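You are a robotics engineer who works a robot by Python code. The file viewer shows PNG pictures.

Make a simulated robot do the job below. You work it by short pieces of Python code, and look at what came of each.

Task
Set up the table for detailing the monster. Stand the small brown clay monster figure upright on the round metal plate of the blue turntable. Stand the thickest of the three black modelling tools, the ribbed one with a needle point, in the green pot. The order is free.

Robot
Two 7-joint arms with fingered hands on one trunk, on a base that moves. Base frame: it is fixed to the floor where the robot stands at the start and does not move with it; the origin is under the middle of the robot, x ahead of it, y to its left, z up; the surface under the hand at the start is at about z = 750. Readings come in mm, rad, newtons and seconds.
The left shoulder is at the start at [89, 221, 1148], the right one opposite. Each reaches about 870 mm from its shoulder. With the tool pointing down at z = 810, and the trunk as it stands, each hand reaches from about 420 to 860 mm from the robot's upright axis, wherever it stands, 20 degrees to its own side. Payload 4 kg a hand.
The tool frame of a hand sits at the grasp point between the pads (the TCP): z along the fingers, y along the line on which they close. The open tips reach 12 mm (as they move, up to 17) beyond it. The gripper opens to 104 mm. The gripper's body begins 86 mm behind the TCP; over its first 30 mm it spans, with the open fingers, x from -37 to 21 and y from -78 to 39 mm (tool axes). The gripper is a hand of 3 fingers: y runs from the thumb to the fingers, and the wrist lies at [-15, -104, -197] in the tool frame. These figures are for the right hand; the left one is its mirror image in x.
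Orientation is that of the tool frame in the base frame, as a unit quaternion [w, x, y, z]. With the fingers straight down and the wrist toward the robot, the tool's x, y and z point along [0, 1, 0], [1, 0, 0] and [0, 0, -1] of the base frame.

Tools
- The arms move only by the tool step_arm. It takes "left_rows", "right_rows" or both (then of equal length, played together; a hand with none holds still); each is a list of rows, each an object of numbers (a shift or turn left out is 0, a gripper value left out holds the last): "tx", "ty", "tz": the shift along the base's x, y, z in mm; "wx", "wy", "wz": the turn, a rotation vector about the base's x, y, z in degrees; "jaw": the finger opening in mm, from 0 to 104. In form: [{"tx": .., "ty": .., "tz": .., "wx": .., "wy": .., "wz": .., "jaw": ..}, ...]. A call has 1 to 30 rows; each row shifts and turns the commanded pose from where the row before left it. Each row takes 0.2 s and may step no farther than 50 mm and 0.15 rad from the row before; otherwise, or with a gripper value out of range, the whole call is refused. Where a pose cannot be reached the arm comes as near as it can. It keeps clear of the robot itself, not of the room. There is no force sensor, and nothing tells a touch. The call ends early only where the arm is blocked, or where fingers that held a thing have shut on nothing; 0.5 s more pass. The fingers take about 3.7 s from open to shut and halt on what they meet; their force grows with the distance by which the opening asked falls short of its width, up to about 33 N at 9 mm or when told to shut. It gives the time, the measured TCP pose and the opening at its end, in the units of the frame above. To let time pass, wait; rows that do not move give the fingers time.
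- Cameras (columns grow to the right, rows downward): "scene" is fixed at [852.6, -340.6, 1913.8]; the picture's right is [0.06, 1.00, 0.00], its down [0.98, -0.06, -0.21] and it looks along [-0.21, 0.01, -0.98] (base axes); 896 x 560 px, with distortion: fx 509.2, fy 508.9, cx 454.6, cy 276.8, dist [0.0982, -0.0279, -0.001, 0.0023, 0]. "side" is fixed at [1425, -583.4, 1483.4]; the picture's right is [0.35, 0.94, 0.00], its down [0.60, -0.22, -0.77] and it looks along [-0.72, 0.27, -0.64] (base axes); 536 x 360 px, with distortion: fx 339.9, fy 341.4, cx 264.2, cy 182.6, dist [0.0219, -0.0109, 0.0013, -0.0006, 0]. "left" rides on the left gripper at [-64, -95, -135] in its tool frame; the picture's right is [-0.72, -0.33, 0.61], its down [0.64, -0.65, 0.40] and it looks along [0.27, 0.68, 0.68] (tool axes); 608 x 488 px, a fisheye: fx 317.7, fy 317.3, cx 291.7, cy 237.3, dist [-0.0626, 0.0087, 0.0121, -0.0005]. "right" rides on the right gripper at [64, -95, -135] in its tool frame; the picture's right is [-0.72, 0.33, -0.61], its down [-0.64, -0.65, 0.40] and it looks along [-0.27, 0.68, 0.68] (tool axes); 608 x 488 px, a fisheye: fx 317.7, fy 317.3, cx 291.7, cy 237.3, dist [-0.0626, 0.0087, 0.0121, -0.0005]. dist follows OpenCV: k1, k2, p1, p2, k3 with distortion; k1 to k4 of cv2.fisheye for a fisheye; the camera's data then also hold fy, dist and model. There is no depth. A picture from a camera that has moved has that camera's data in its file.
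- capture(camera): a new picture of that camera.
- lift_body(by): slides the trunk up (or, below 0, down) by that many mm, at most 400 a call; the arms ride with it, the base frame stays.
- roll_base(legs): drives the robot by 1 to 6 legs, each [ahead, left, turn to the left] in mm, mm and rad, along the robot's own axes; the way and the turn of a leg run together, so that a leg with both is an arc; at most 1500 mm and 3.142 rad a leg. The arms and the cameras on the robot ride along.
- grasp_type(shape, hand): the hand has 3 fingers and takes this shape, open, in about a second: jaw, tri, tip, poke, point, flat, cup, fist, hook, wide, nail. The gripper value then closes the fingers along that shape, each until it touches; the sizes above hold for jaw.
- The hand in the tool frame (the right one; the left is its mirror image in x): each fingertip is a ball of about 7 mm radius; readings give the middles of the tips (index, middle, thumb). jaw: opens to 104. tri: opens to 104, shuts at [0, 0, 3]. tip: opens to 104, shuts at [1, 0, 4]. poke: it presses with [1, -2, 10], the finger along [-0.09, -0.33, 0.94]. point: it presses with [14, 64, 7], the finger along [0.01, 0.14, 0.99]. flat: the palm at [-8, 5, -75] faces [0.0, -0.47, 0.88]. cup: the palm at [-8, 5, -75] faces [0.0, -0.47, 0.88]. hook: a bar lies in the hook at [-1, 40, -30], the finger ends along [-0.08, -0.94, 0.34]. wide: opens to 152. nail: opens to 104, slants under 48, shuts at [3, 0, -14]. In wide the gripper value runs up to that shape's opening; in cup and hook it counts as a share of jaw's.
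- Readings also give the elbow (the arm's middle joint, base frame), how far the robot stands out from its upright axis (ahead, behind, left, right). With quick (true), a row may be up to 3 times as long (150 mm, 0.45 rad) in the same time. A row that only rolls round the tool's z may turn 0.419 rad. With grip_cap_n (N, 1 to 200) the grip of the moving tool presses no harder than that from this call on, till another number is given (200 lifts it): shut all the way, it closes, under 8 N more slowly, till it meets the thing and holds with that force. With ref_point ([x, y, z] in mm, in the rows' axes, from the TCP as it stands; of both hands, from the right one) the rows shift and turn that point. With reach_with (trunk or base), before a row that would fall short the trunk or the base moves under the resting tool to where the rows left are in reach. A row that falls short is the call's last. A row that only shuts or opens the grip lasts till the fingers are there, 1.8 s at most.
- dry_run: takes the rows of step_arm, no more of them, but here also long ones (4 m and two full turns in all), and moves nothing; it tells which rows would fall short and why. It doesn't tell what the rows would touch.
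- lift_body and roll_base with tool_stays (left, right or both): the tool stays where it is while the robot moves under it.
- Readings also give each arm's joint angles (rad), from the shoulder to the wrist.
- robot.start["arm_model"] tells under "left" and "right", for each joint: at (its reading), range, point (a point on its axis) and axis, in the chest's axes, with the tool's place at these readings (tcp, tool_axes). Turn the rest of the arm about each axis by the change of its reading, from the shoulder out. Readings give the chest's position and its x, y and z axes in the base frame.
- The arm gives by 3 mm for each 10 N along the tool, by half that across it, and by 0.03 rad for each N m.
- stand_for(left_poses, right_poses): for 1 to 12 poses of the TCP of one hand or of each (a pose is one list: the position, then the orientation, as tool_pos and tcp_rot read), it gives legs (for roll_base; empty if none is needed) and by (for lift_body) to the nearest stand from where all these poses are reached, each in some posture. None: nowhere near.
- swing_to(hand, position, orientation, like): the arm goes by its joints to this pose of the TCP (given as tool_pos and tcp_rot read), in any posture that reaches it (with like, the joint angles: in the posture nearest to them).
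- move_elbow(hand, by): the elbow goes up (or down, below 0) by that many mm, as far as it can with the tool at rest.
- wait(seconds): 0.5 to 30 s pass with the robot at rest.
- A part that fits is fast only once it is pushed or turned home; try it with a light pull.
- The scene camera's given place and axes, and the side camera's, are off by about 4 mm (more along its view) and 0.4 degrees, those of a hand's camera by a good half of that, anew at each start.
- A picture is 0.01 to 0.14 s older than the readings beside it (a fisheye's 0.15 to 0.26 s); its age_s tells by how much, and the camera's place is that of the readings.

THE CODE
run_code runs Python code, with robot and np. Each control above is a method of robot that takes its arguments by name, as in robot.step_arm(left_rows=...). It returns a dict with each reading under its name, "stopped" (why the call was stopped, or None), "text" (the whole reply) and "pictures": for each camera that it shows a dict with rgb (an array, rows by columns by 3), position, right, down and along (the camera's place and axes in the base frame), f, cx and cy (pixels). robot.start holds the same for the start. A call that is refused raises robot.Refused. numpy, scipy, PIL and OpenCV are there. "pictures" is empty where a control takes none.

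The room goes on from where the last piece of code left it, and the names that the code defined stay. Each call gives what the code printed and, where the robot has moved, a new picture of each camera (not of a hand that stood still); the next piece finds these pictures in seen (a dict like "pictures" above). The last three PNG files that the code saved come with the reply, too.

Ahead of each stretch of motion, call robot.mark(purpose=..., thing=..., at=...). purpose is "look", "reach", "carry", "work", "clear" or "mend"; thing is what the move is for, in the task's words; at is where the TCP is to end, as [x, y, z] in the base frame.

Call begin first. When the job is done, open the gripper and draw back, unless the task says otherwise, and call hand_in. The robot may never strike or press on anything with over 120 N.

Request:
begin()

```text
The code runs in /workdir/runs/start0.
clock: 0.0
left_tool_pos: [536.0, 170.8, 1119.6]
left_tcp_rot: [0.0, 0.707, 0.707, -0.001]
left_finger_gap: 103.7
left_shape: jaw
left_fingertips: [[-5.8, 57.8, 2.9], [11.1, 58.7, 4.2], [0.0, -59.3, 2.3]]
left_joint angles: [1.15, 0.974, -0.426, 2.054, 1.114, -1.922, 0.988]
left_elbow: [337.1, 427.4, 1123.6]
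right_tool_pos: [514.6, -271.0, 1030.1]
right_tcp_rot: [0.0, 0.707, 0.708, 0.0]
right_finger_gap: 103.6
right_shape: jaw
right_fingertips: [[5.7, 58.1, 3.3], [-11.3, 59.0, 4.3], [-0.2, -58.7, 2.5]]
right_joint angles: [0.843, 1.491, -0.525, 2.215, -1.899, 1.377, -2.19]
right_elbow: [204.6, -522.8, 1164.7]
trunk travel left (down, up): [-551.0, 389.0]
robot x, y, heading: [1.7, 0.4, -0.002]
stands out: [612.0, 306.0, 504.0, 591.0]
chest position: [2.5, 0.2, 1134.4]
chest axes: [[1.0, 0.0, -0.0024], [0.0, 1.0, 0.0005], [0.0024, -0.0005, 1.0]]
at 0 s; pictures: scene, right, left, side
```

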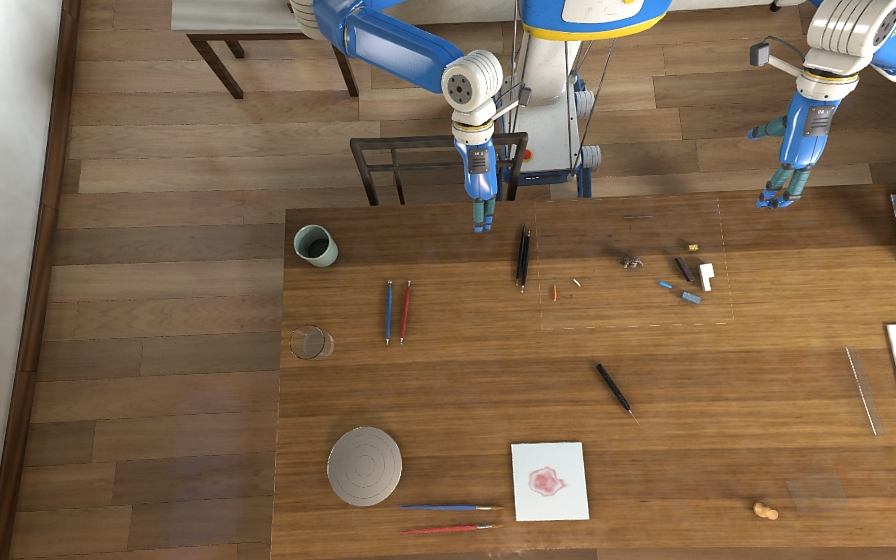

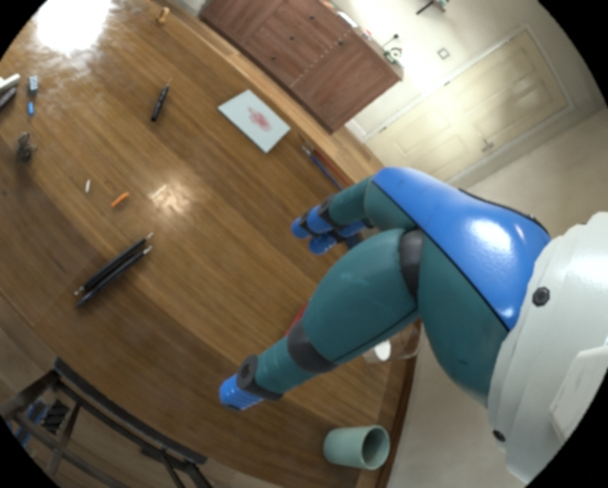

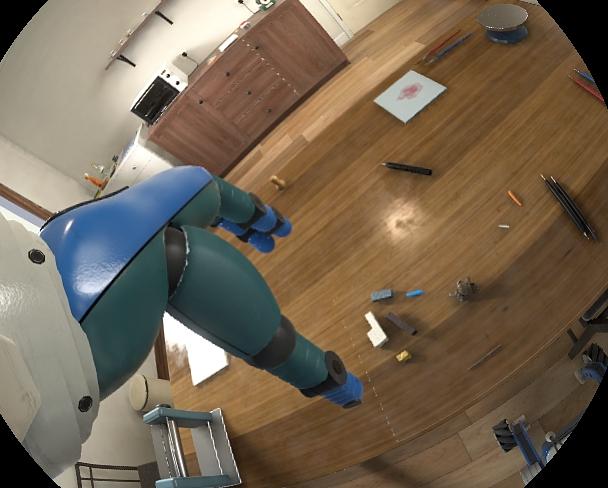

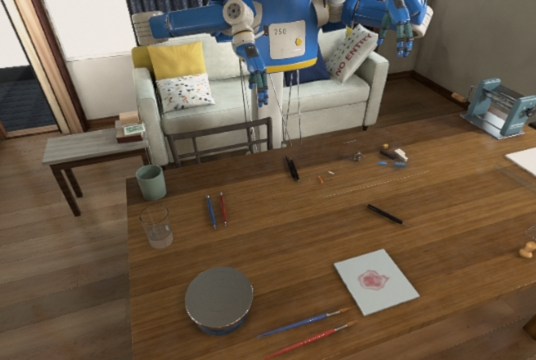

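```python
import cv2
from PIL import Image
from scipy.spatial.transform import Rotation as R
S=robot.start
print(S.keys())
P0=S['pictures']
for k,v in P0.items():
    print(k,{a:(b if a!='rgb' else b.shape) for a,b in v.items()})
print(S['arm_model'])
def crop(p,x0,y0,x1,y1,s,name):
    im=Image.fromarray(p['rgb'][y0:y1,x0:x1]).resize(((x1-x0)*s,(y1-y0)*s),Image.BICUBIC); im.save(name); return im
crop(P0['scene'],500,200,740,440,4,'a.png')
crop(P0['left'],360,140,608,380,4,'b.png')
crop(P0['right'],0,60,200,320,4,'c.png')
```

```text
dict_keys(['stopped', 'text', 'clock', 'left_tool_pos', 'left_tcp_rot', 'left_finger_gap', 'left_shape', 'left_fingertips', 'left_joint angles', 'left_elbow', 'right_tool_pos', 'right_tcp_rot', 'right_finger_gap', 'right_shape', 'right_fingertips', 'right_joint angles', 'right_elbow', 'trunk travel left (down, up)', 'robot x, y, heading', 'stands out', 'chest position', 'chest axes', 'pictures', 'arm_model'])
scene {'position': array([ 852.6, -340.6, 1913.8]), 'right': array([0.0612, 0.9981, 0.    ]), 'down': array([ 0.9753, -0.0598, -0.2127]), 'along': array([-0.2123,  0.013 , -0.9771]), 'f': 509.2, 'cx': 454.6, 'cy': 276.8, 'fy': 508.9, 'dist': array([ 0.0982, -0.0279, -0.001 ,  0.0023,  0.    ]), 'model': 'radial', 'age_s': 0.034, 'rgb': (560, 896, 3)}
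right {'position': array([ 421.9, -205.7, 1167. ]), 'right': array([ 0.327 , -0.7185,  0.6138]), 'down': array([-0.6536, -0.6411, -0.4023]), 'along': array([ 0.6826, -0.2695, -0.6793]), 'f': 317.7, 'cx': 291.7, 'cy': 237.3, 'fy': 317.3, 'dist': array([-0.0626,  0.0087,  0.0121, -0.0005]), 'model': 'fisheye', 'age_s': 0.221, 'rgb': (488, 608, 3)}
left {'position': array([ 441.4,  106.5, 1255.9]), 'right': array([-0.3258, -0.7184, -0.6145]), 'down': array([-0.6528,  0.6412, -0.4035]), 'along': array([ 0.6839,  0.2696, -0.678 ]), 'f': 317.7, 'cx': 291.7, 'cy': 237.3, 'fy': 317.3, 'dist': array([-0.0626,  0.0087,  0.0121, -0.0005]), 'model': 'fisheye', 'age_s': 0.195, 'rgb': (488, 608, 3)}
side {'position': array([1425. , -583.4, 1483.4]), 'right': array([0.3494, 0.937 , 0.    ]), 'down': array([ 0.6006, -0.224 , -0.7675]), 'along': array([-0.7191,  0.2682, -0.641 ]), 'f': 339.9, 'cx': 264.2, 'cy': 182.6, 'fy': 341.4, 'dist': array([ 0.0219, -0.0109,  0.0013, -0.0006,  0.    ]), 'model': 'radial', 'age_s': 0.054, 'rgb': (360, 536, 3)}
{'left': {'at': [1.14982, 0.97337, -0.42586, 2.05495, 1.11387, -1.92143, 0.98821], 'range': [[-1.15192, 2.96706], [-0.40143, 2.56563], [-2.56563, 2.56563], [0.03491, 2.51327], [-2.86234, 2.86234], [-2.00713, 2.00713], [-3.00197, 3.00197]], 'point': [[67.3, 155.6, 0.9], [86.1, 222.0, 12.6], [154.6, 288.2, 1.2], [332.7, 427.1, -7.6], [381.0, 357.9, 57.6], [425.4, 187.3, 185.3], [458.6, 187.3, 141.5]], 'axis': [[0.0007, -0.9555, -0.295], [0.4065, -0.2693, 0.8731], [-0.7138, -0.6901, 0.1195], [0.3514, -0.5005, -0.7912], [-0.2039, 0.7839, -0.5865], [-0.6649, -0.5506, -0.5047], [-0.6048, 0.0003, 0.7964]], 'slides': [False, False, False, False, False, False, False], 'tcp': [530.5, 172.1, -11.6], 'tool_axes': [[-0.0001, 1.0, -0.0005], [1.0, 0.0001, 0.0037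], [0.0037, -0.0005, -1.0]]}, 'right': {'at': [0.84334, 1.49086, -0.52587, 2.21535, -1.89857, 1.37637, -2.19126], 'range': [[-1.15192, 2.96706], [-0.40143, 2.56563], [-2.56563, 2.56563], [0.03491, 2.51327], [-2.86234, 2.86234], [-2.00713, 2.00713], [-3.00197, 3.00197]], 'point': [[67.3, -154.4, 1.1], [82.7, -222.3, 7.8], [109.3, -314.5, 11.7], [199.0, -521.2, 28.7], [280.7, -457.5, 53.9], [405.0, -283.7, 95.3], [438.3, -283.8, 51.5]], 'axis': [[-0.0007, -0.9552, 0.296], [-0.6632, -0.2211, -0.7151], [0.2769, -0.9601, 0.0401], [-0.2685, -0.0373, 0.9626], [0.5711, 0.7985, 0.1903], [-0.648, 0.5808, -0.4927], [0.6047, -0.0008, -0.7964]], 'slides': [False, False, False, False, False, False, False], 'tcp': [510.2, -268.8, -101.5], 'tool_axes': [[-0.0001, 1.0, -0.0011], [1.0, 0.0001, 0.0037], [0.0037, -0.0011, -1.0]]}}
at 0 s; pictures: a.png, b.png, c.png
```

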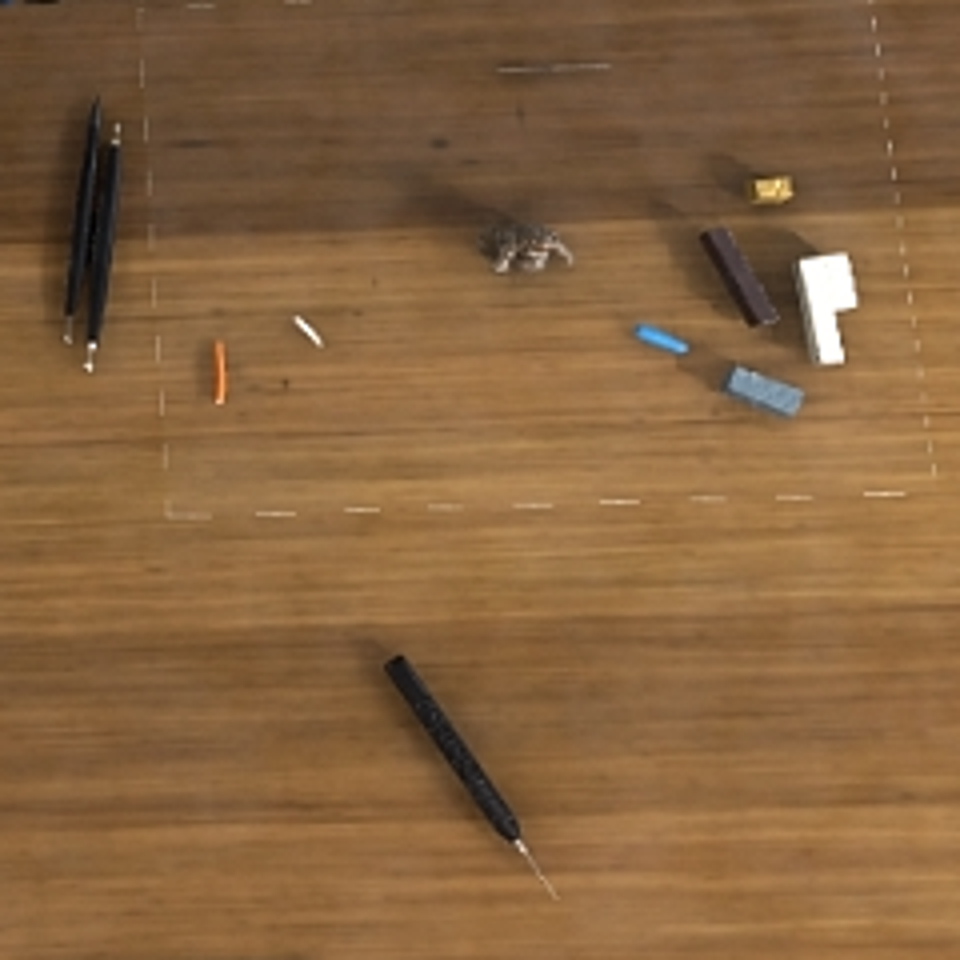

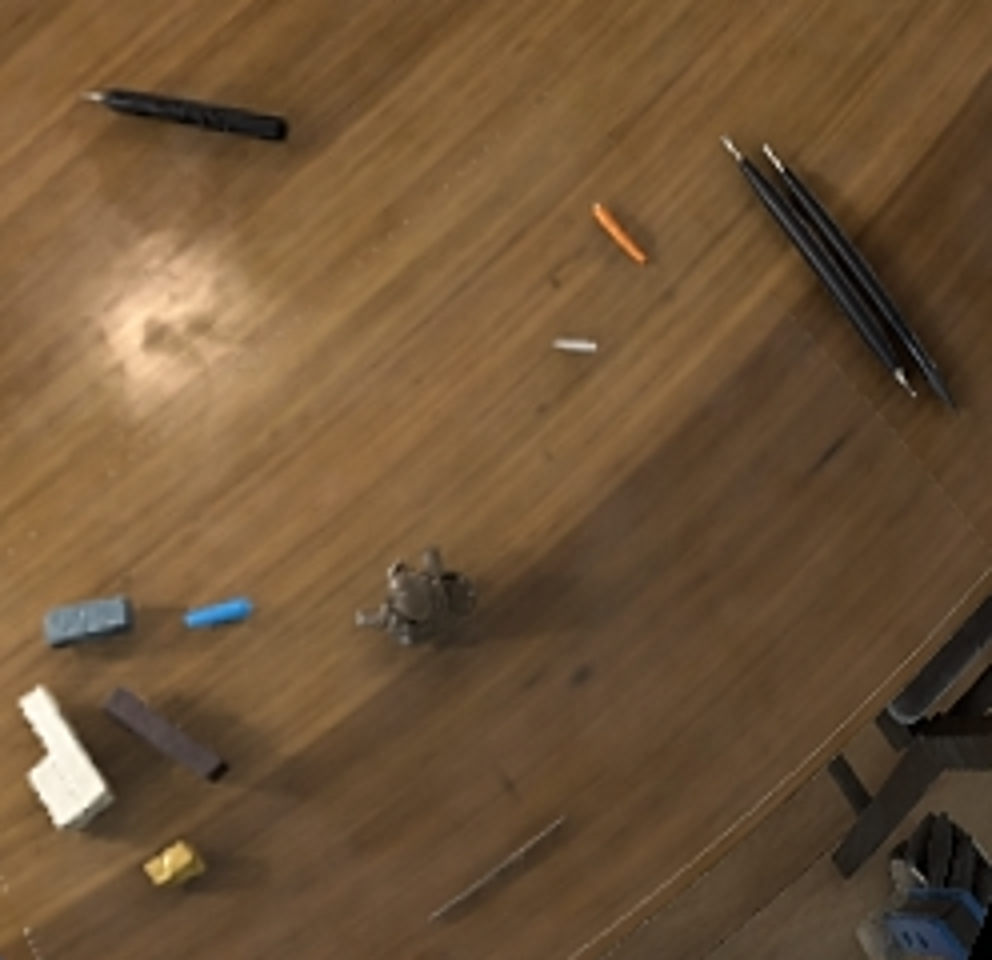

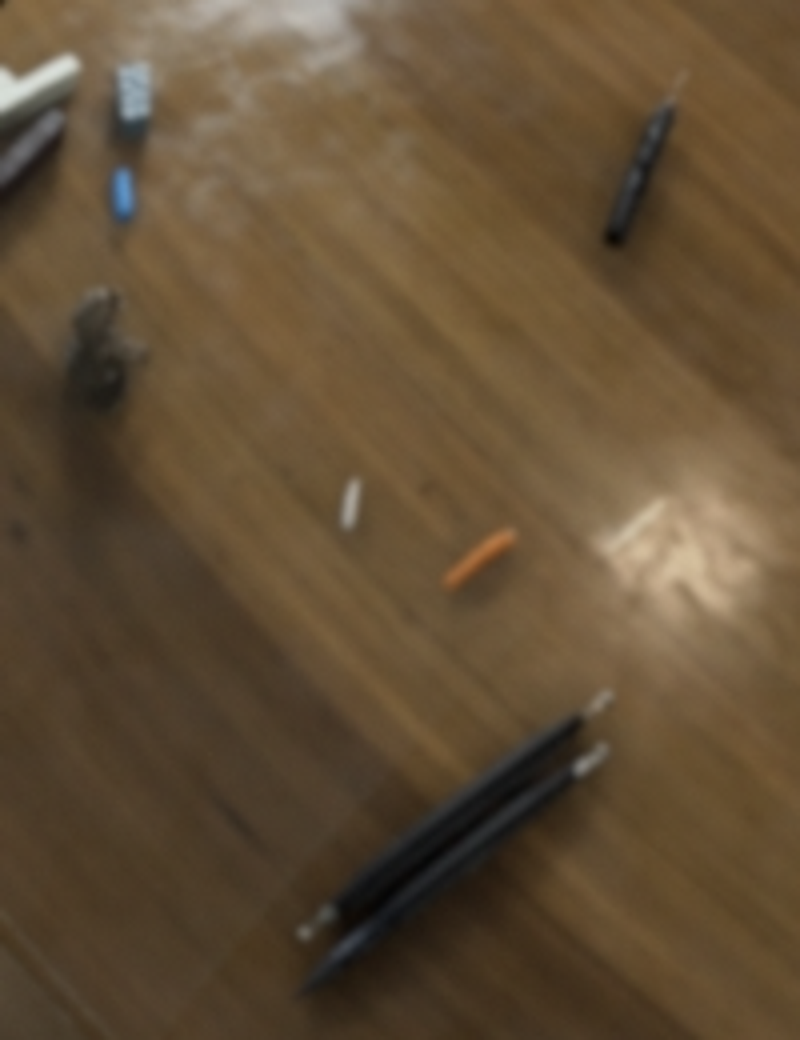

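```python
def Kof(p): return np.array([[p['f'],0,p['cx']],[0,p['fy'],p['cy']],[0,0,1.]])
def Rof(p):
    M=np.array([p['right'],p['down'],p['along']]).T
    u,s,vt=np.linalg.svd(M); return u@vt
def ray(p,u,v):
    pt=np.array([[[u,v]]],float)
    if p['model']=='fisheye': n=cv2.fisheye.undistortPoints(pt,Kof(p),np.array(p['dist'],float))
    else: n=cv2.undistortPoints(pt,Kof(p),np.array(p['dist'],float))
    d=Rof(p)@np.array([n[0,0,0],n[0,0,1],1]); return np.array(p['position'],float),d/np.linalg.norm(d)
def onz(p,u,v,z):
    o,d=ray(p,u,v); return o+d*(z-o[2])/d[2]
def proj(p,X):
    X=np.atleast_2d(np.array(X,float)); c=(X-p['position'])@Rof(p)
    if p['model']=='fisheye':
        r=np.hypot(c[:,0],c[:,1]); th=np.arctan2(r,c[:,2]); k=p['dist']
        td=th*(1+k[0]*th**2+k[1]*th**4+k[2]*th**6+k[3]*th**8)
        return np.c_[p['f']*td*c[:,0]/r+p['cx'],p['fy']*td*c[:,1]/r+p['cy']]
    uv,_=cv2.projectPoints(c.reshape(-1,1,3),np.zeros(3),np.zeros(3),Kof(p),np.array(p['dist'],float)); return uv[:,0]
def tri(*obs):
    A=np.zeros((3,3));b=np.zeros(3);rs=[]
    for p,u,v in obs:
        o,d=ray(p,u,v);M=np.eye(3)-np.outer(d,d);A+=M;b+=M@o;rs.append((o,M))
    X=np.linalg.solve(A,b); return X,[round(float(np.linalg.norm(M@(X-o))),1) for o,M in rs]
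def uc(x0,y0,s): return lambda u,v:(x0+(u+.5)/s-.5,y0+(v+.5)/s-.5)
np.set_printoptions(precision=2,suppress=True)
def avg(cam,n=6):
    ps=[robot.capture(camera=cam)['pictures'][cam] for i in range(n)]
    p=dict(ps[-1]); p['rgb']=np.mean([q['rgb'].astype(float) for q in ps],0).round().astype(np.uint8); return p
A0={c:avg(c) for c in ['scene','side','left','right']}
a=uc(500,200,4);b=uc(360,140,4);c=uc(0,60,4)
sc,sd,le,ri=[A0[k] for k in ['scene','side','left','right']]
for nm,pa,pb,pc in [('white',(308,330),(575,346),(351,504)),('orange',(220,373),(619,234),(480,559)),('blue',(661,338),(218,612),(123,193)),('toolback',(394,660),(284,128),(614,238)),('toolfront',(517,840),(102,97),(669,104)),('ball1',(88,368),(726,141),(607,696)),('ball2',(118,127),(912,392),(304,934))]:
    print(nm,tri((sc,*a(*pa)),(le,*b(*pb)),(ri,*c(*pc))),tri((le,*b(*pb)),(ri,*c(*pc))),onz(sc,*a(*pa),755))
def cropg(p,x0,y0,x1,y1,s,g=0.7):
    im=(255*(p['rgb'][y0:y1,x0:x1]/255.)**g).astype(np.uint8)
    return Image.fromarray(im).resize(((x1-x0)*s,(y1-y0)*s),Image.BICUBIC)
def sheet(ims,name,cols=2):
    w=max(i.width for i in ims);h=max(i.height for i in ims);rows=(len(ims)+cols-1)//cols
    o=Image.new('RGB',(w*cols,h*rows))
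    for k,i in enumerate(ims):o.paste(i,((k%cols)*w,(k//cols)*h))
    o.save(name)
sheet([cropg(sc,612,242,652,282,12),cropg(sd,338,137,378,177,12),cropg(le,444,270,484,310,12),cropg(ri,5,127,45,167,12)],'a.png')
sheet([cropg(sc,276,206,356,286,6),cropg(sd,110,143,190,223,6),cropg(ri,316,408,396,488,6),cropg(le,463,0,543,80,6)],'b.png')
sheet([cropg(sc,315,416,415,516,6),cropg(sd,170,250,270,350,6)],'c.png')
```

```text
white (array([632.63, -43.91, 755.15]), [2.2, 2.2, 1.2]) (array([635.4 , -43.17, 751.06]), [0.2, 0.2]) [630.69 -44.92 755.  ]
orange (array([654.59, -97.05, 755.55]), [1.9, 2.1, 1.0]) (array([657.39, -96.88, 751.59]), [0.0, 0.0]) [652.79 -97.73 755.  ]
blue (array([650.  , 150.1 , 760.21]), [1.6, 1.6, 1.9]) (array([652.82, 151.92, 755.87]), [0.3, 0.3]) [647.45 152.36 755.  ]
toolback (array([820.8 , -20.63, 759.59]), [0.9, 1.3, 1.0]) (array([823.81, -20.31, 756.64]), [0.1, 0.1]) [819.8  -19.53 755.  ]
toolfront (array([919.3 ,  32.76, 759.26]), [1.4, 2.0, 1.4]) (array([924.51,  33.92, 755.13]), [0.4, 0.4]) [918.37  33.34 755.  ]
ball1 (array([ 647.1 , -171.07,  756.26]), [2.6, 1.7, 1.2]) (array([ 648.6 , -170.29,  754.83]), [0.5, 0.5]) [ 645.3 -172.9  755. ]
ball2 (array([ 504.24, -141.64,  757.23]), [2.2, 2.3, 0.4]) (array([ 505.39, -141.2 ,  755.3 ]), [1.1, 1.1]) [ 501.78 -142.5   755.  ]
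at 0 s; pictures: a.png, b.png, c.png
```

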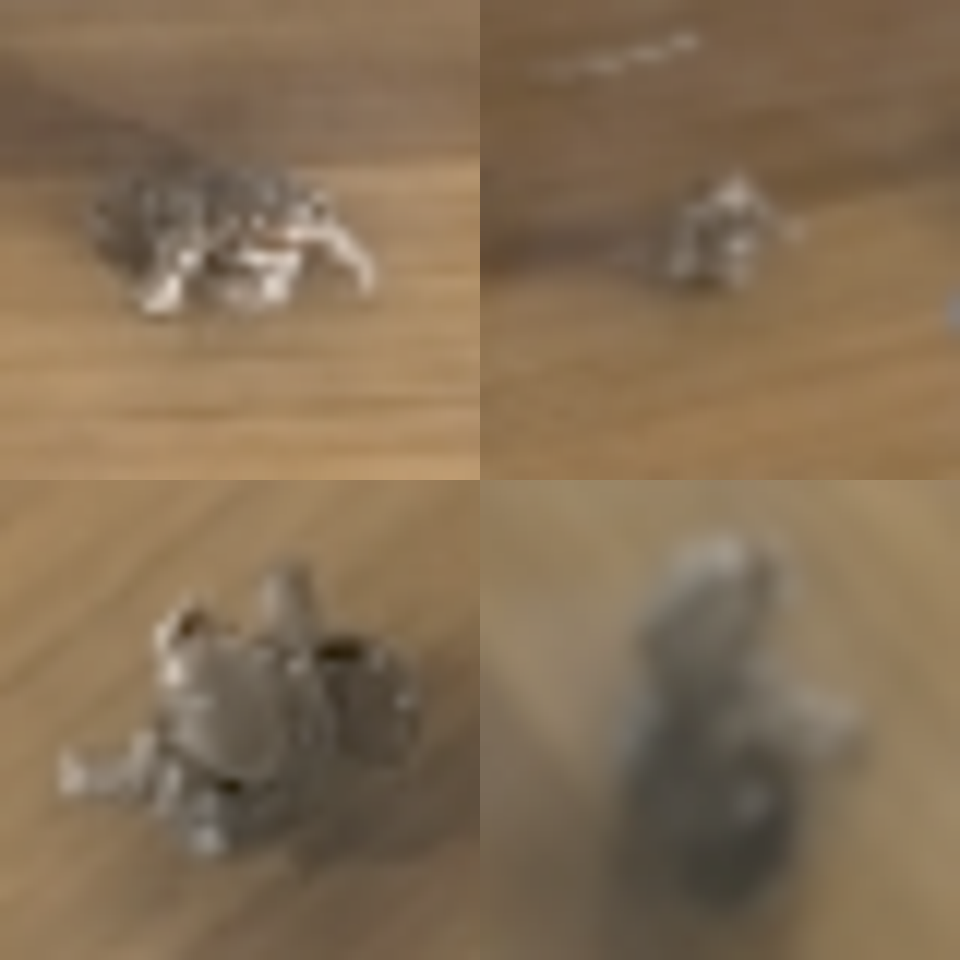

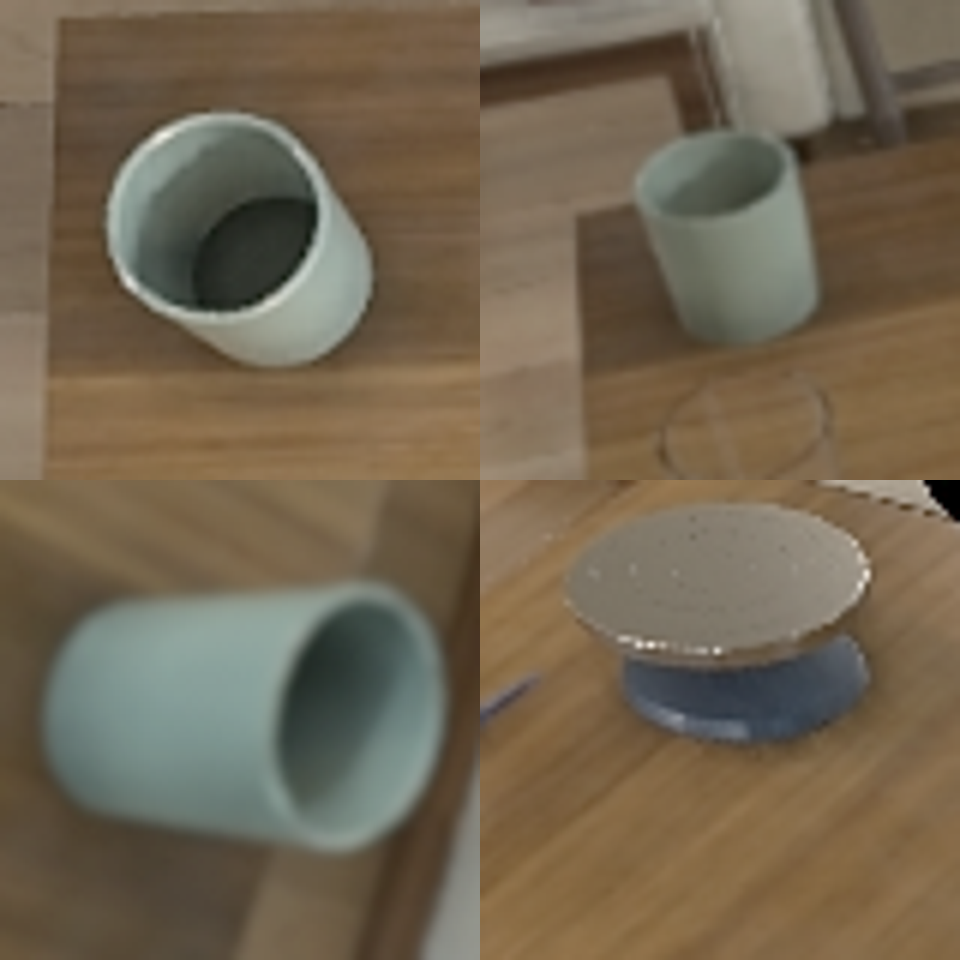

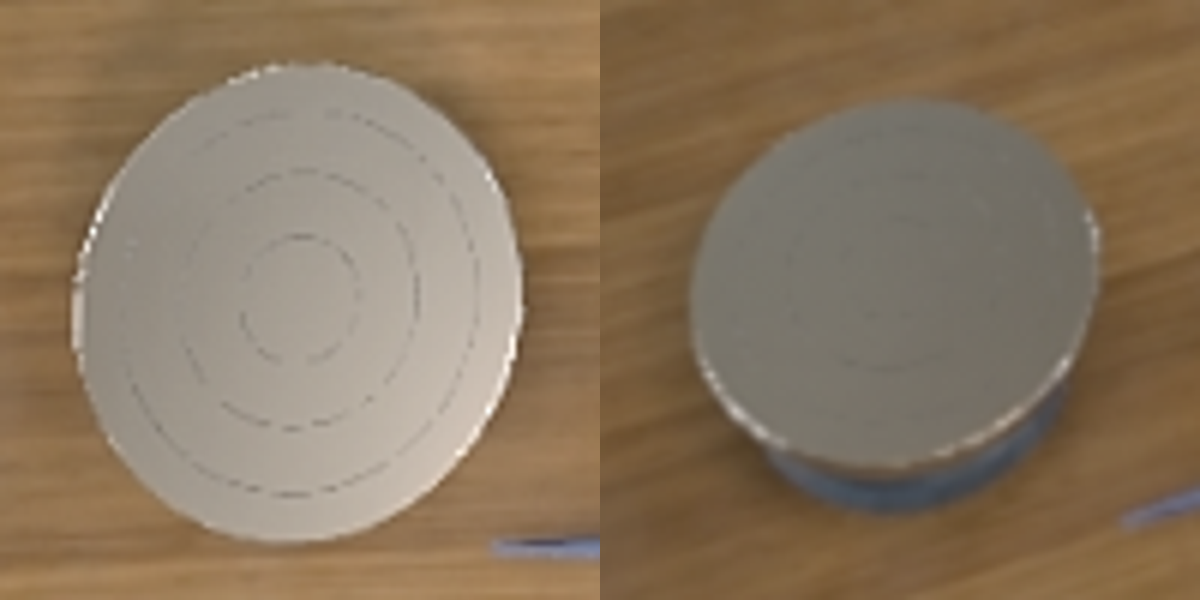

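```python
from scipy.optimize import least_squares
def fitcirc(obs,x0):
    def res(x):
        out=[]
        for p,pts in obs:
            for u,v in pts:
                X=onz(p,u,v,x[2]); out.append(np.hypot(*(X[:2]-x[:2]))-x[3])
        return out
    r=least_squares(res,x0); return r.x,np.round(r.fun,1)
f1=uc(276,206,6);f2=uc(110,143,6);f3=uc(316,408,6);f4=uc(463,0,6)
pot=fitcirc([(sc,[f1(*q) for q in [(220,112),(107,222),(222,324),(333,215),(140,142),(300,142),(138,293),(302,290)]]),
 (sd,[f2(q[0]-480,q[1]) for q in [(636,185),(725,128),(795,165),(705,223)]]),
 (ri,[f3(q[0],q[1]-480) for q in [(360,582),(446,700),(335,854),(268,720)]])],[530,-620,850,38]);print('pot',pot)
g1=uc(315,416,6);g2=uc(170,250,6)
tt=fitcirc([(sc,[g1(*q) for q in [(305,63),(74,310),(290,542),(522,300)]]),
 (sd,[g2(q[0]-600,q[1]) for q in [(910,98),(691,305),(880,468),(1099,250)]]),
 (le,[f4(q[0]-480,q[1]-480) for q in [(567,585),(730,502),(870,570),(700,654)]])],[1000,-540,820,80]);print('tt',tt)
print(tri((sc,*g1(299,302)),(sd,*g2(896-600,273)),(le,*f4(718-480,573-480))))
print('pot base',onz(sc,*f1(373,275),750),onz(sc,*f1(275,365),750))
m1=uc(612,242,12);m2=uc(338,137,12);m3=uc(444,270,12);m4=uc(5,127,12)
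print('lhand',tri((sc,*m1(365,280)),(sd,*m2(795-480,232)),(le,*m3(75,775-480))))
print('rhand',tri((sc,*m1(160,300)),(le,*m3(288,585-480)),(ri,*m4(840-480,725-480))))
print('top',tri((sd,*m2(738-480,185)),(le,*m3(210,700-480)),(ri,*m4(725-480,550-480))))
print('needle',onz(sc,*a(556,897),752))
for nm,uv in [('corner',(286,209)),('edge',(880,184)),('glass',(318,345)),('corner2',(271,559))]: print(nm,onz(sc,*uv,750))
print('chair',tri((sc,353,141),(sd,167,134)),tri((sc,524,136),(sd,270,121)))
cropg(sc,320,0,680,240,3).save('a.png')
cropg(sd,120,0,440,200,3).save('b.png')
```

```text
pot (array([ 522.32, -631.05,  836.3 ,   40.42]), array([ 0.6,  1. , -1.2, -0.6,  2.5, -0.7, -0.6, -0.4, -5.5, -2.5,  3.6,
        1.6, -0.2,  2.1,  2.4, -1.9]))
tt (array([ 992.39, -530.61,  805.66,   75.5 ]), array([-0.3,  3. ,  0.1, -2.8,  1.4, -1.7, -0.6,  1. ,  0.5, -0.2, -1.7,
        1.3]))
(array([ 993.58, -531.63,  805.32]), [1.9, 1.7, 0.7])
pot base [ 521.88 -596.11  750.  ] [ 555.96 -634.41  750.  ]
lhand (array([604.22, 105.06, 766.82]), [3.0, 2.9, 0.7])
rhand (array([604.84,  64.97, 768.41]), [1.4, 1.4, 1.2])
top (array([598.62,  86.42, 785.04]), [1.8, 4.3, 3.0])
needle [948.76  50.48 752.  ]
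corner [ 410.15 -716.34  750.  ]
edge [442.08 663.37 750.  ]
glass [ 738.31 -642.77  750.  ]
corner2 [1162.09 -733.48  750.  ]
chair (array([ 273.24, -542.55,  806.24]), [0.9, 0.9]) (array([ 273.52, -133.86,  780.4 ]), [5.1, 5.1])
at 0 s; pictures: a.png, b.png
```

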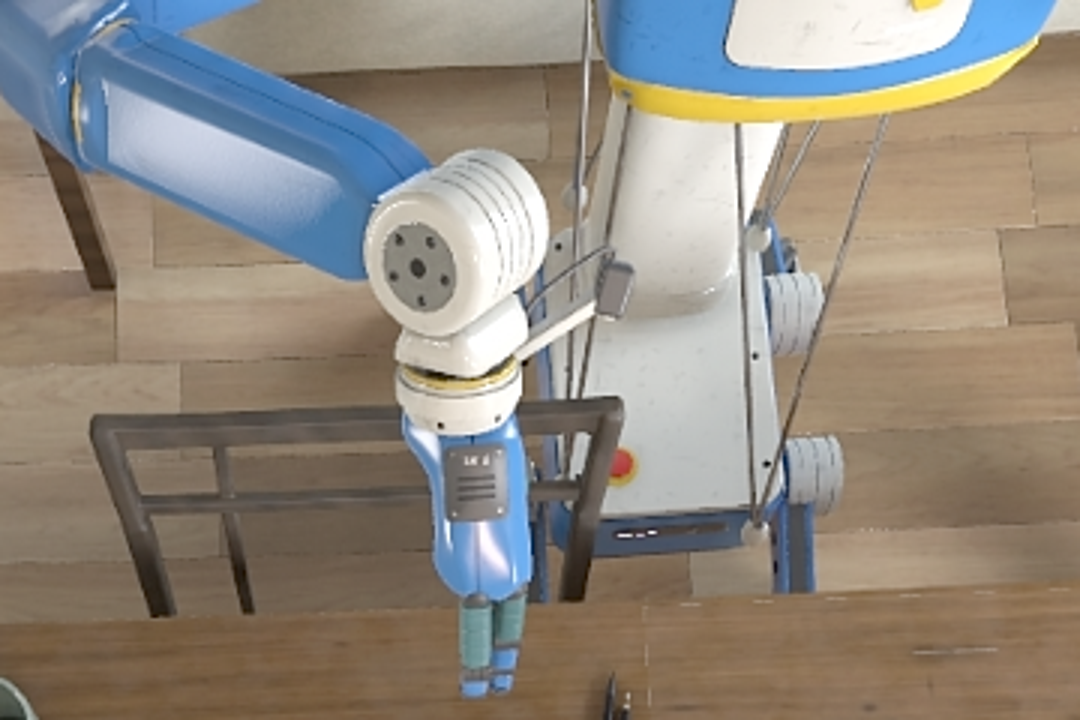

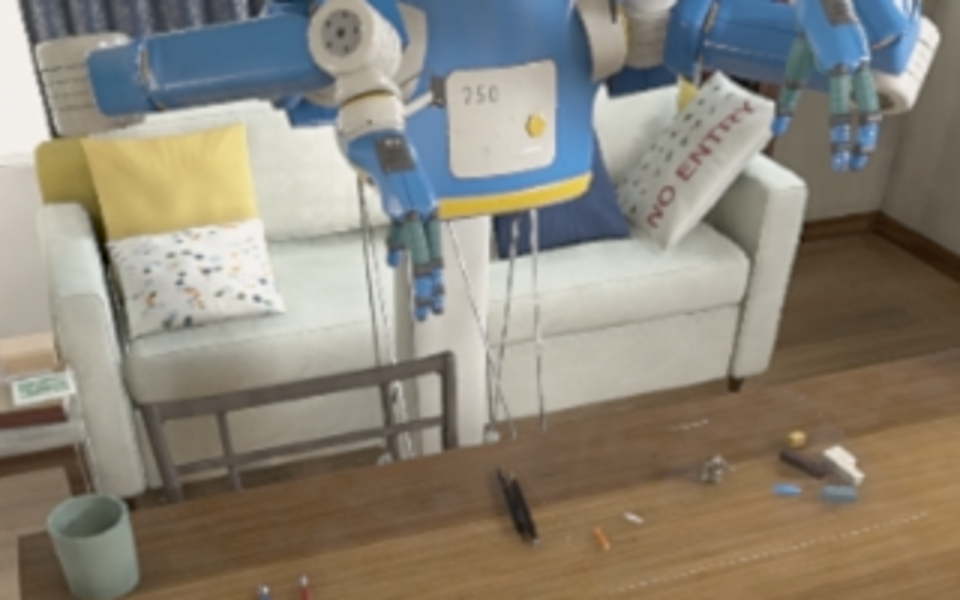

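```python
h=uc(320,0,3)
for nm,uv,z in [('lrail_out',(818,585),60),('lrail_in',(778,585),60),('rrail',(540,590),60),('lwheel',(843,470),120),('lwheel2',(825,310),120),('body fl',(785,505),250),('body fr',(565,515),250),('col',(720,300),300),('chair r post',(573,598),450),('chair l post',(160,615),450)]:
    print(nm,onz(sc,*h(*uv),z))
print(tri((sc,*h(612,405)),(ri,205,459)),tri((sc,*h(612,405)),(ri,59,362)),tri((sc,*h(100,425)),(ri,205,459)))
def Q(Rm):
    q=R.from_matrix(Rm).as_quat(); return [q[3],q[0],q[1],q[2]]
def RM(q): return R.from_quat([q[1],q[2],q[3],q[0]]).as_matrix()
R0=np.array([[0,1,0],[1,0,0],[0,0,-1.]]).T
def ori(yaw=0,pitch=0,roll=0):
    # pitch>0: fingers lean forward (away from robot) ; roll about closing line
    return (R.from_euler('z',yaw,degrees=True)*R.from_euler('y',-pitch,degrees=True)*R.from_euler('x',roll,degrees=True)).as_matrix()@R0
for yaw in [-20]:
  for pitch in [0,20,40]:
    r=robot.stand_for(right_poses=[[993,-531,830]+Q(ori(yaw,pitch))]); print(yaw,pitch,r['text'])
sheet([cropg(ri,0,330,240,488,4),cropg(le,448,280,608,488,4)],'a.png')
cropg(sc,470,40,630,210,6).save('b.png')
```

```text
lrail_out [161.6  228.26  60.  ]
lrail_in [158.07 178.17  60.  ]
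rrail [ 144.39 -123.82   60.  ]
lwheel [ 35.55 256.8  120.  ]
lwheel2 [-181.98  257.47  120.  ]
body fl [132.8  143.06 250.  ]
body fr [ 127.43 -110.19  250.  ]
col [-99.85  80.08 300.  ]
chair r post [ 304.05 -136.9   450.  ]
chair l post [ 296.62 -553.85  450.  ]
(array([ 433.98, -210.33, 1131.87]), [16.8, 16.8]) (array([ 421.7 , -195.64, 1079.44]), [3.5, 3.5]) (array([ 367.95, -447.67,  860.44]), [98.9, 98.9])
-20 0 legs: None
by: None
-20 20 legs: [[75.0, -375.0, 0.0], [0.0, 0.0, 1.047]]
by: -100.0
-20 40 legs: [[75.0, -375.0, 0.0], [0.0, 0.0, 1.047]]
by: -100.0
at 0 s; pictures: scene, side, a.png, b.png
```

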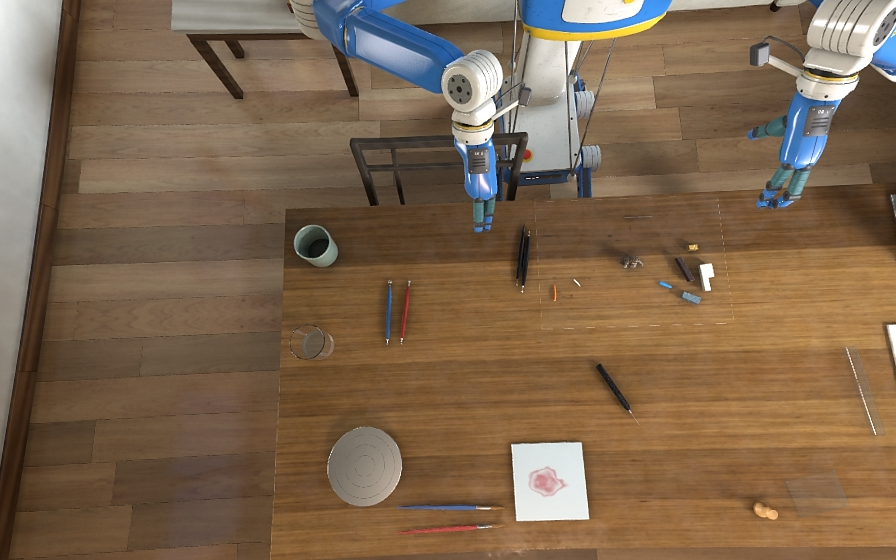

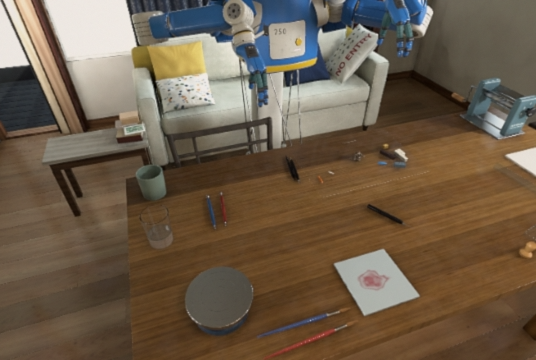

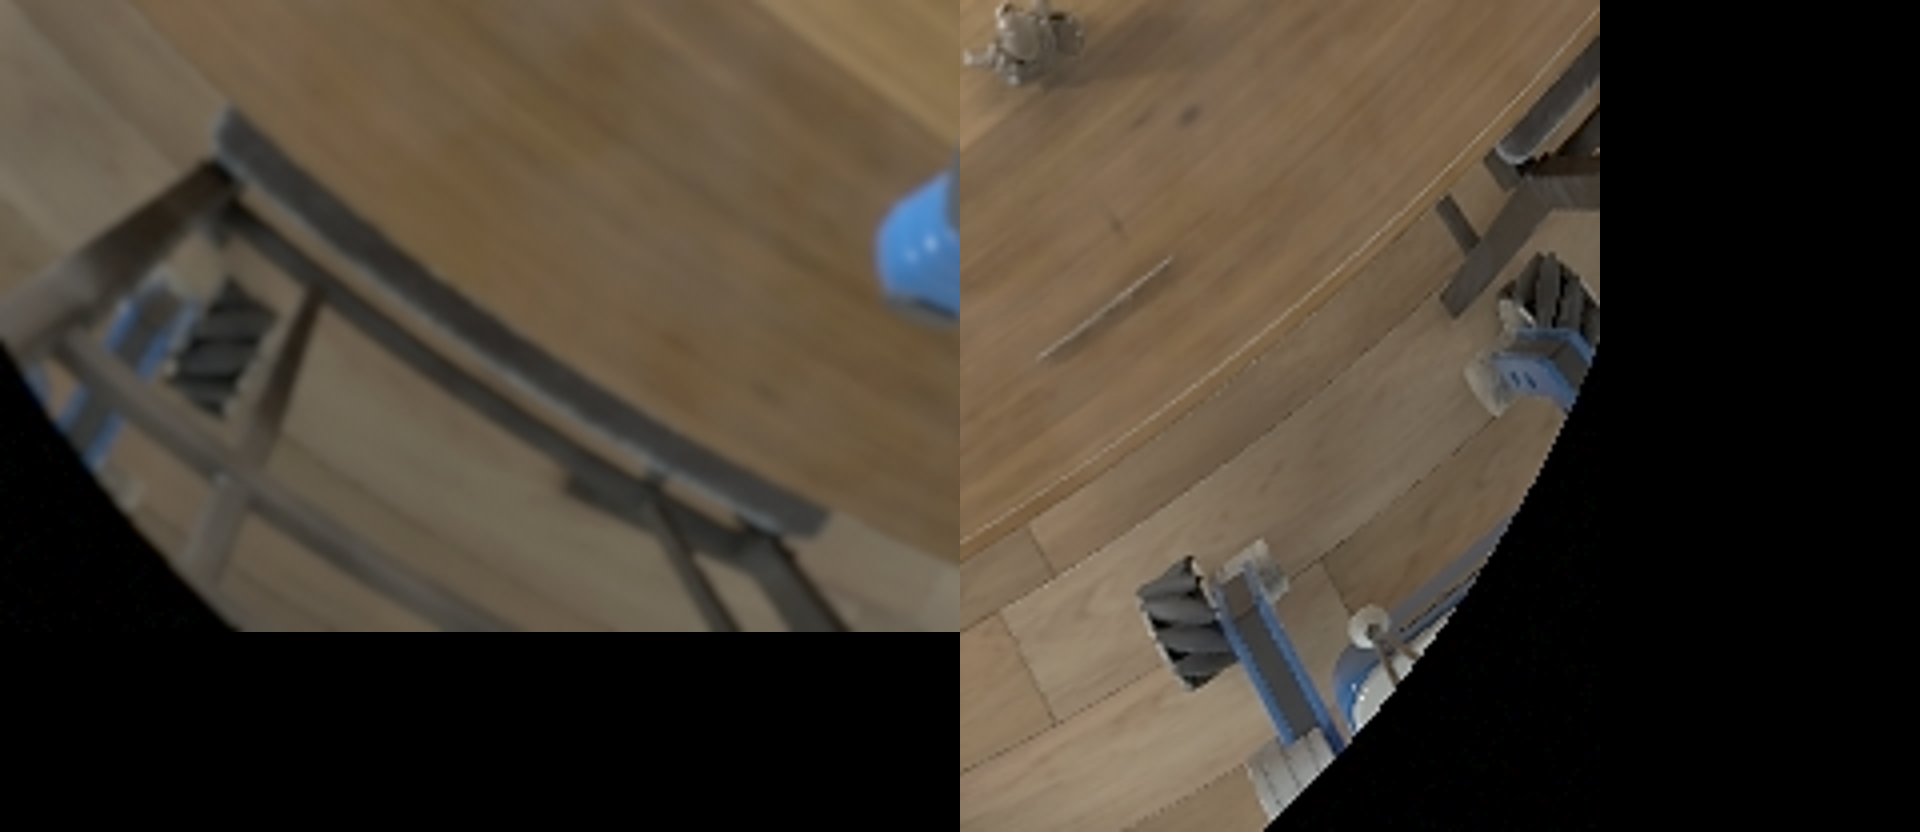

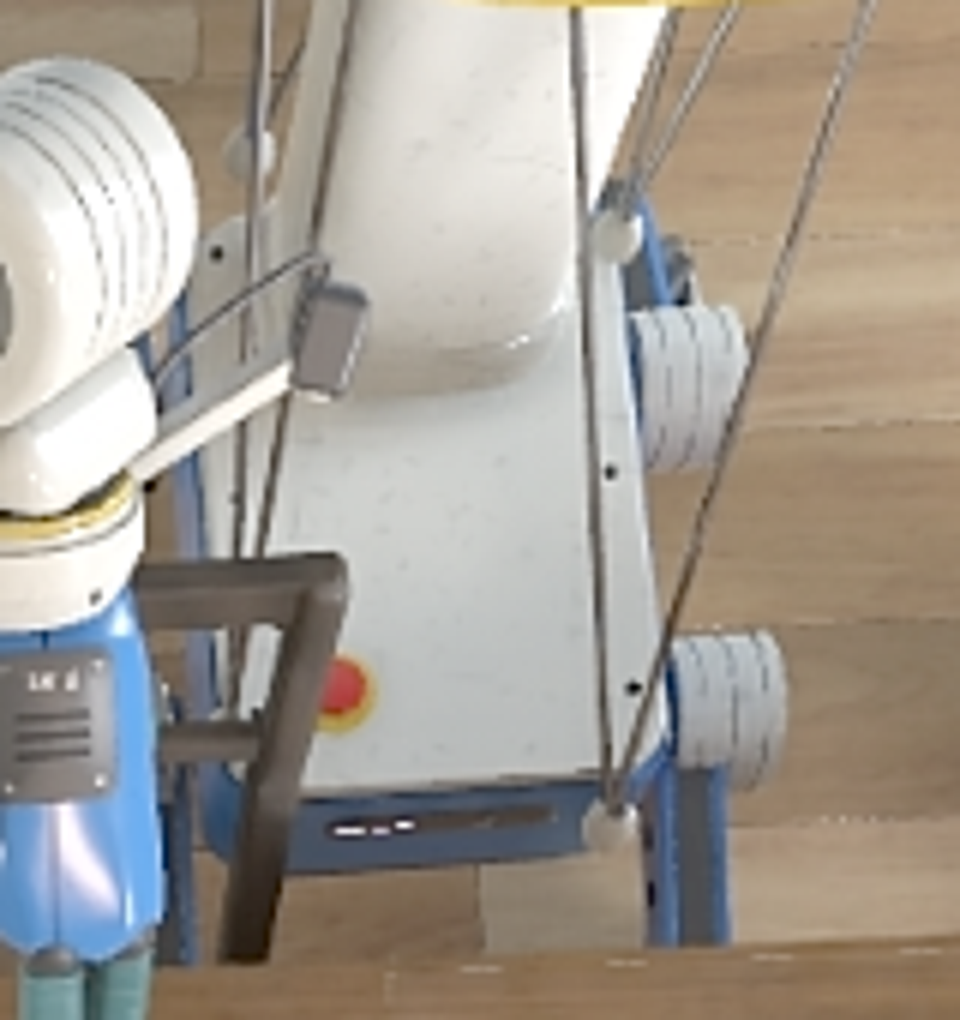

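```python
k=uc(448,280,4);j=uc(0,330,4)
for nm,uv,z in [('lwheel front',(1165-960,570),50),('lwheel out',(1145-960,620),50),('lwheel back',(1195-960,688),50),('lrail front',(1240-960,565),90),('rwheel front in',(1500-960,290),60),('rwheel front out',(1545-960,255),60),('chair leg foot',(1447-960,310),0)]:
    print(nm,onz(le,*k(*uv),z))
for nm,uv,z in [('rwheel front in',(232,280),50),('rwheel front out',(277,318),50),('rwheel back out',(220,415),50),('leg1 foot',(215,235),0),('leg2 foot',(570,485),0)]:
    print(nm,onz(ri,*j(*uv),z))
for nm,uv,z in [('sidetable leg',(238,97),0),('leg2',(354,96),0),('leg3',(240,57),0),('wall',(72,130),0),('wall',(20,520),0),('sofa',(420,23),100),('sofa foot',(775,10),0)]: print(nm,onz(sc,*uv,z))
print('side',[onz(sd,*uv,0) for uv in [(78,215),(81,193),(366,130)]])
print(tri((sc,172,30),(sd,42,163)))
AM=S['arm_model']
def fk(hand,q):
    m=AM[hand]; T=np.eye(4); pts=[]
    for i in range(7):
        p=np.array(m['point'][i]);ax=np.array(m['axis'][i]);ax=ax/np.linalg.norm(ax)
        pts.append(T[:3,:3]@p+T[:3,3])
        Ri=R.from_rotvec(ax*(q[i]-m['at'][i])).as_matrix();Ti=np.eye(4);Ti[:3,:3]=Ri;Ti[:3,3]=p-Ri@p;T=T@Ti
    return T[:3,:3]@np.array(m['tcp'])+T[:3,3],T[:3,:3]@np.array(m['tool_axes']).T,np.array(pts)
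def ik(hand,pos,Rm,q0,chest=(2.5,0,1134.4),head=0,w=0.5):
    Rc=R.from_euler('z',head).as_matrix();p=Rc.T@(np.array(pos)-chest);Rt=Rc.T@Rm
    lo,hi=np.array(AM[hand]['range']).T
    def res(q):
        a,b,_=fk(hand,q);return np.r_[a-p,300*R.from_matrix(b@Rt.T).as_rotvec(),w*(q-q0)]
    r=least_squares(res,np.clip(q0,lo+.04,hi-.04),bounds=(lo+.03,hi-.03));return r.x,np.linalg.norm(r.fun[:6])
qr=np.array(S['right_joint angles']);ql=np.array(S['left_joint angles'])
for e in [0.04,.2,.4,.6,.8]:
    q=qr.copy();q[3]=e;_,_,pts=fk('right',q);print(e,np.linalg.norm(pts[5]-pts[1]))
```

```text
lwheel front [300.66 203.5   50.  ]
lwheel out [269.05 240.48  50.  ]
lwheel back [180.43 230.71  50.  ]
lrail front [266.17 142.83  90.  ]
rwheel front in [ 302.5  -179.84   60.  ]
rwheel front out [ 294.84 -232.67   60.  ]
chair leg foot [ 319.45 -141.21    0.  ]
rwheel front in [ 297.84 -182.68   50.  ]
rwheel front out [ 295.01 -230.01   50.  ]
rwheel back out [ 187.84 -228.98   50.  ]
leg1 foot [ 316.56 -149.33    0.  ]
leg2 foot [ 306.32 -525.2     0.  ]
sidetable leg [ -361.98 -1147.87    -0.  ]
leg2 [-346.35 -681.38    0.  ]
leg3 [ -540.32 -1140.91     0.  ]
wall [ -240.88 -1776.14     0.  ]
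wall [ 1172.06 -1803.3      0.  ]
sofa [-583.82 -391.89  100.  ]
sofa foot [-599.04 1060.67    0.  ]
side [array([ -349.13, -1129.68,     0.  ]), array([ -559.56, -1120.22,     0.  ]), array([-581.18, 1070.43,    0.  ])]
(array([ -341.32, -1176.71,   410.85]), [6.0, 6.0])
0.04 641.0446498806631
0.2 642.7637920121061
0.4 639.1321463196762
0.6 629.1145035222135
0.8 612.8109565967214
at 0 s; pictures: none, as the robot has not moved
```

```python
for yaw,pitch,pos in [(-35,30,[993,-531,830]),(-35,45,[993,-531,830]),(-30,30,[1000,-400,830]),(-10,30,[1050,-200,830]),(0,30,[1100,-100,830]),(-62,0,[895,18,762])]:
    r=robot.stand_for(right_poses=[pos+Q(ori(yaw,pitch))]); print(yaw,pitch,pos,r['legs'],r['by'])
hs=uc(120,0,3)
print('chest bl',tri((sc,*h(615,100)),(sd,*hs(442,218))))
print('chest br',tri((sc,*h(1030,65)),(sd,*hs(588,192))))
print('knob',tri((sc,*h(925,2)),(sd,*hs(537,125))))
print('rear ball',tri((sc,*h(758,236)),(sd,*hs(492,433))))
print('front ball',tri((sc,*h(755,533)),(le,*k(1368-960,627))))
print('edge',[onz(le,*k(*q),750) for q in [(5,540),(300,310),(600,45)]])
print('far thing',[onz(sd,528,328,z) for z in (0,200,450)])
sheet([cropg(sd,240,0,360,160,6),cropg(sd,416,200,536,360,6)],'a.png')
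```

```text
-35 30 [993, -531, 830] [[225.0, 75.0, 0.0], [0.0, 0.0, 0.524]] -200.0
-35 45 [993, -531, 830] [[225.0, 75.0, 0.0], [0.0, 0.0, 0.524]] -200.0
-30 30 [1000, -400, 830] [[300.0, 150.0, 0.0]] -100.0
-10 30 [1050, -200, 830] [[300.0, 150.0, 0.0]] -100.0
0 30 [1100, -100, 830] [[225.0, 75.0, 0.0], [0.0, 0.0, 0.524]] -100.0
-62 0 [895, 18, 762] [[300.0, 150.0, 0.0]] 0.0
chest bl (array([ 127.86, -118.69,  931.46]), [29.8, 29.8])
chest br (array([100.13, 155.2 , 917.27]), [0.2, 0.2])
knob (array([ 142.58,   39.1 , 1037.91]), [4.0, 4.0])
rear ball (array([-139.65,  119.4 ,  354.28]), [4.9, 4.9])
front ball (array([204.18,  81.29, 342.41]), [1.5, 1.5])
edge [array([441.2 , 207.68, 750.  ]), array([445.5 ,  66.45, 750.  ]), array([434.52, -93.86, 750.  ])]
far thing [array([1120.1 ,  792.71,   -0.  ]), array([1161.21,  607.17,  200.  ]), array([1212.59,  375.26,  450.  ])]
at 0 s; pictures: scene, side, a.png
```

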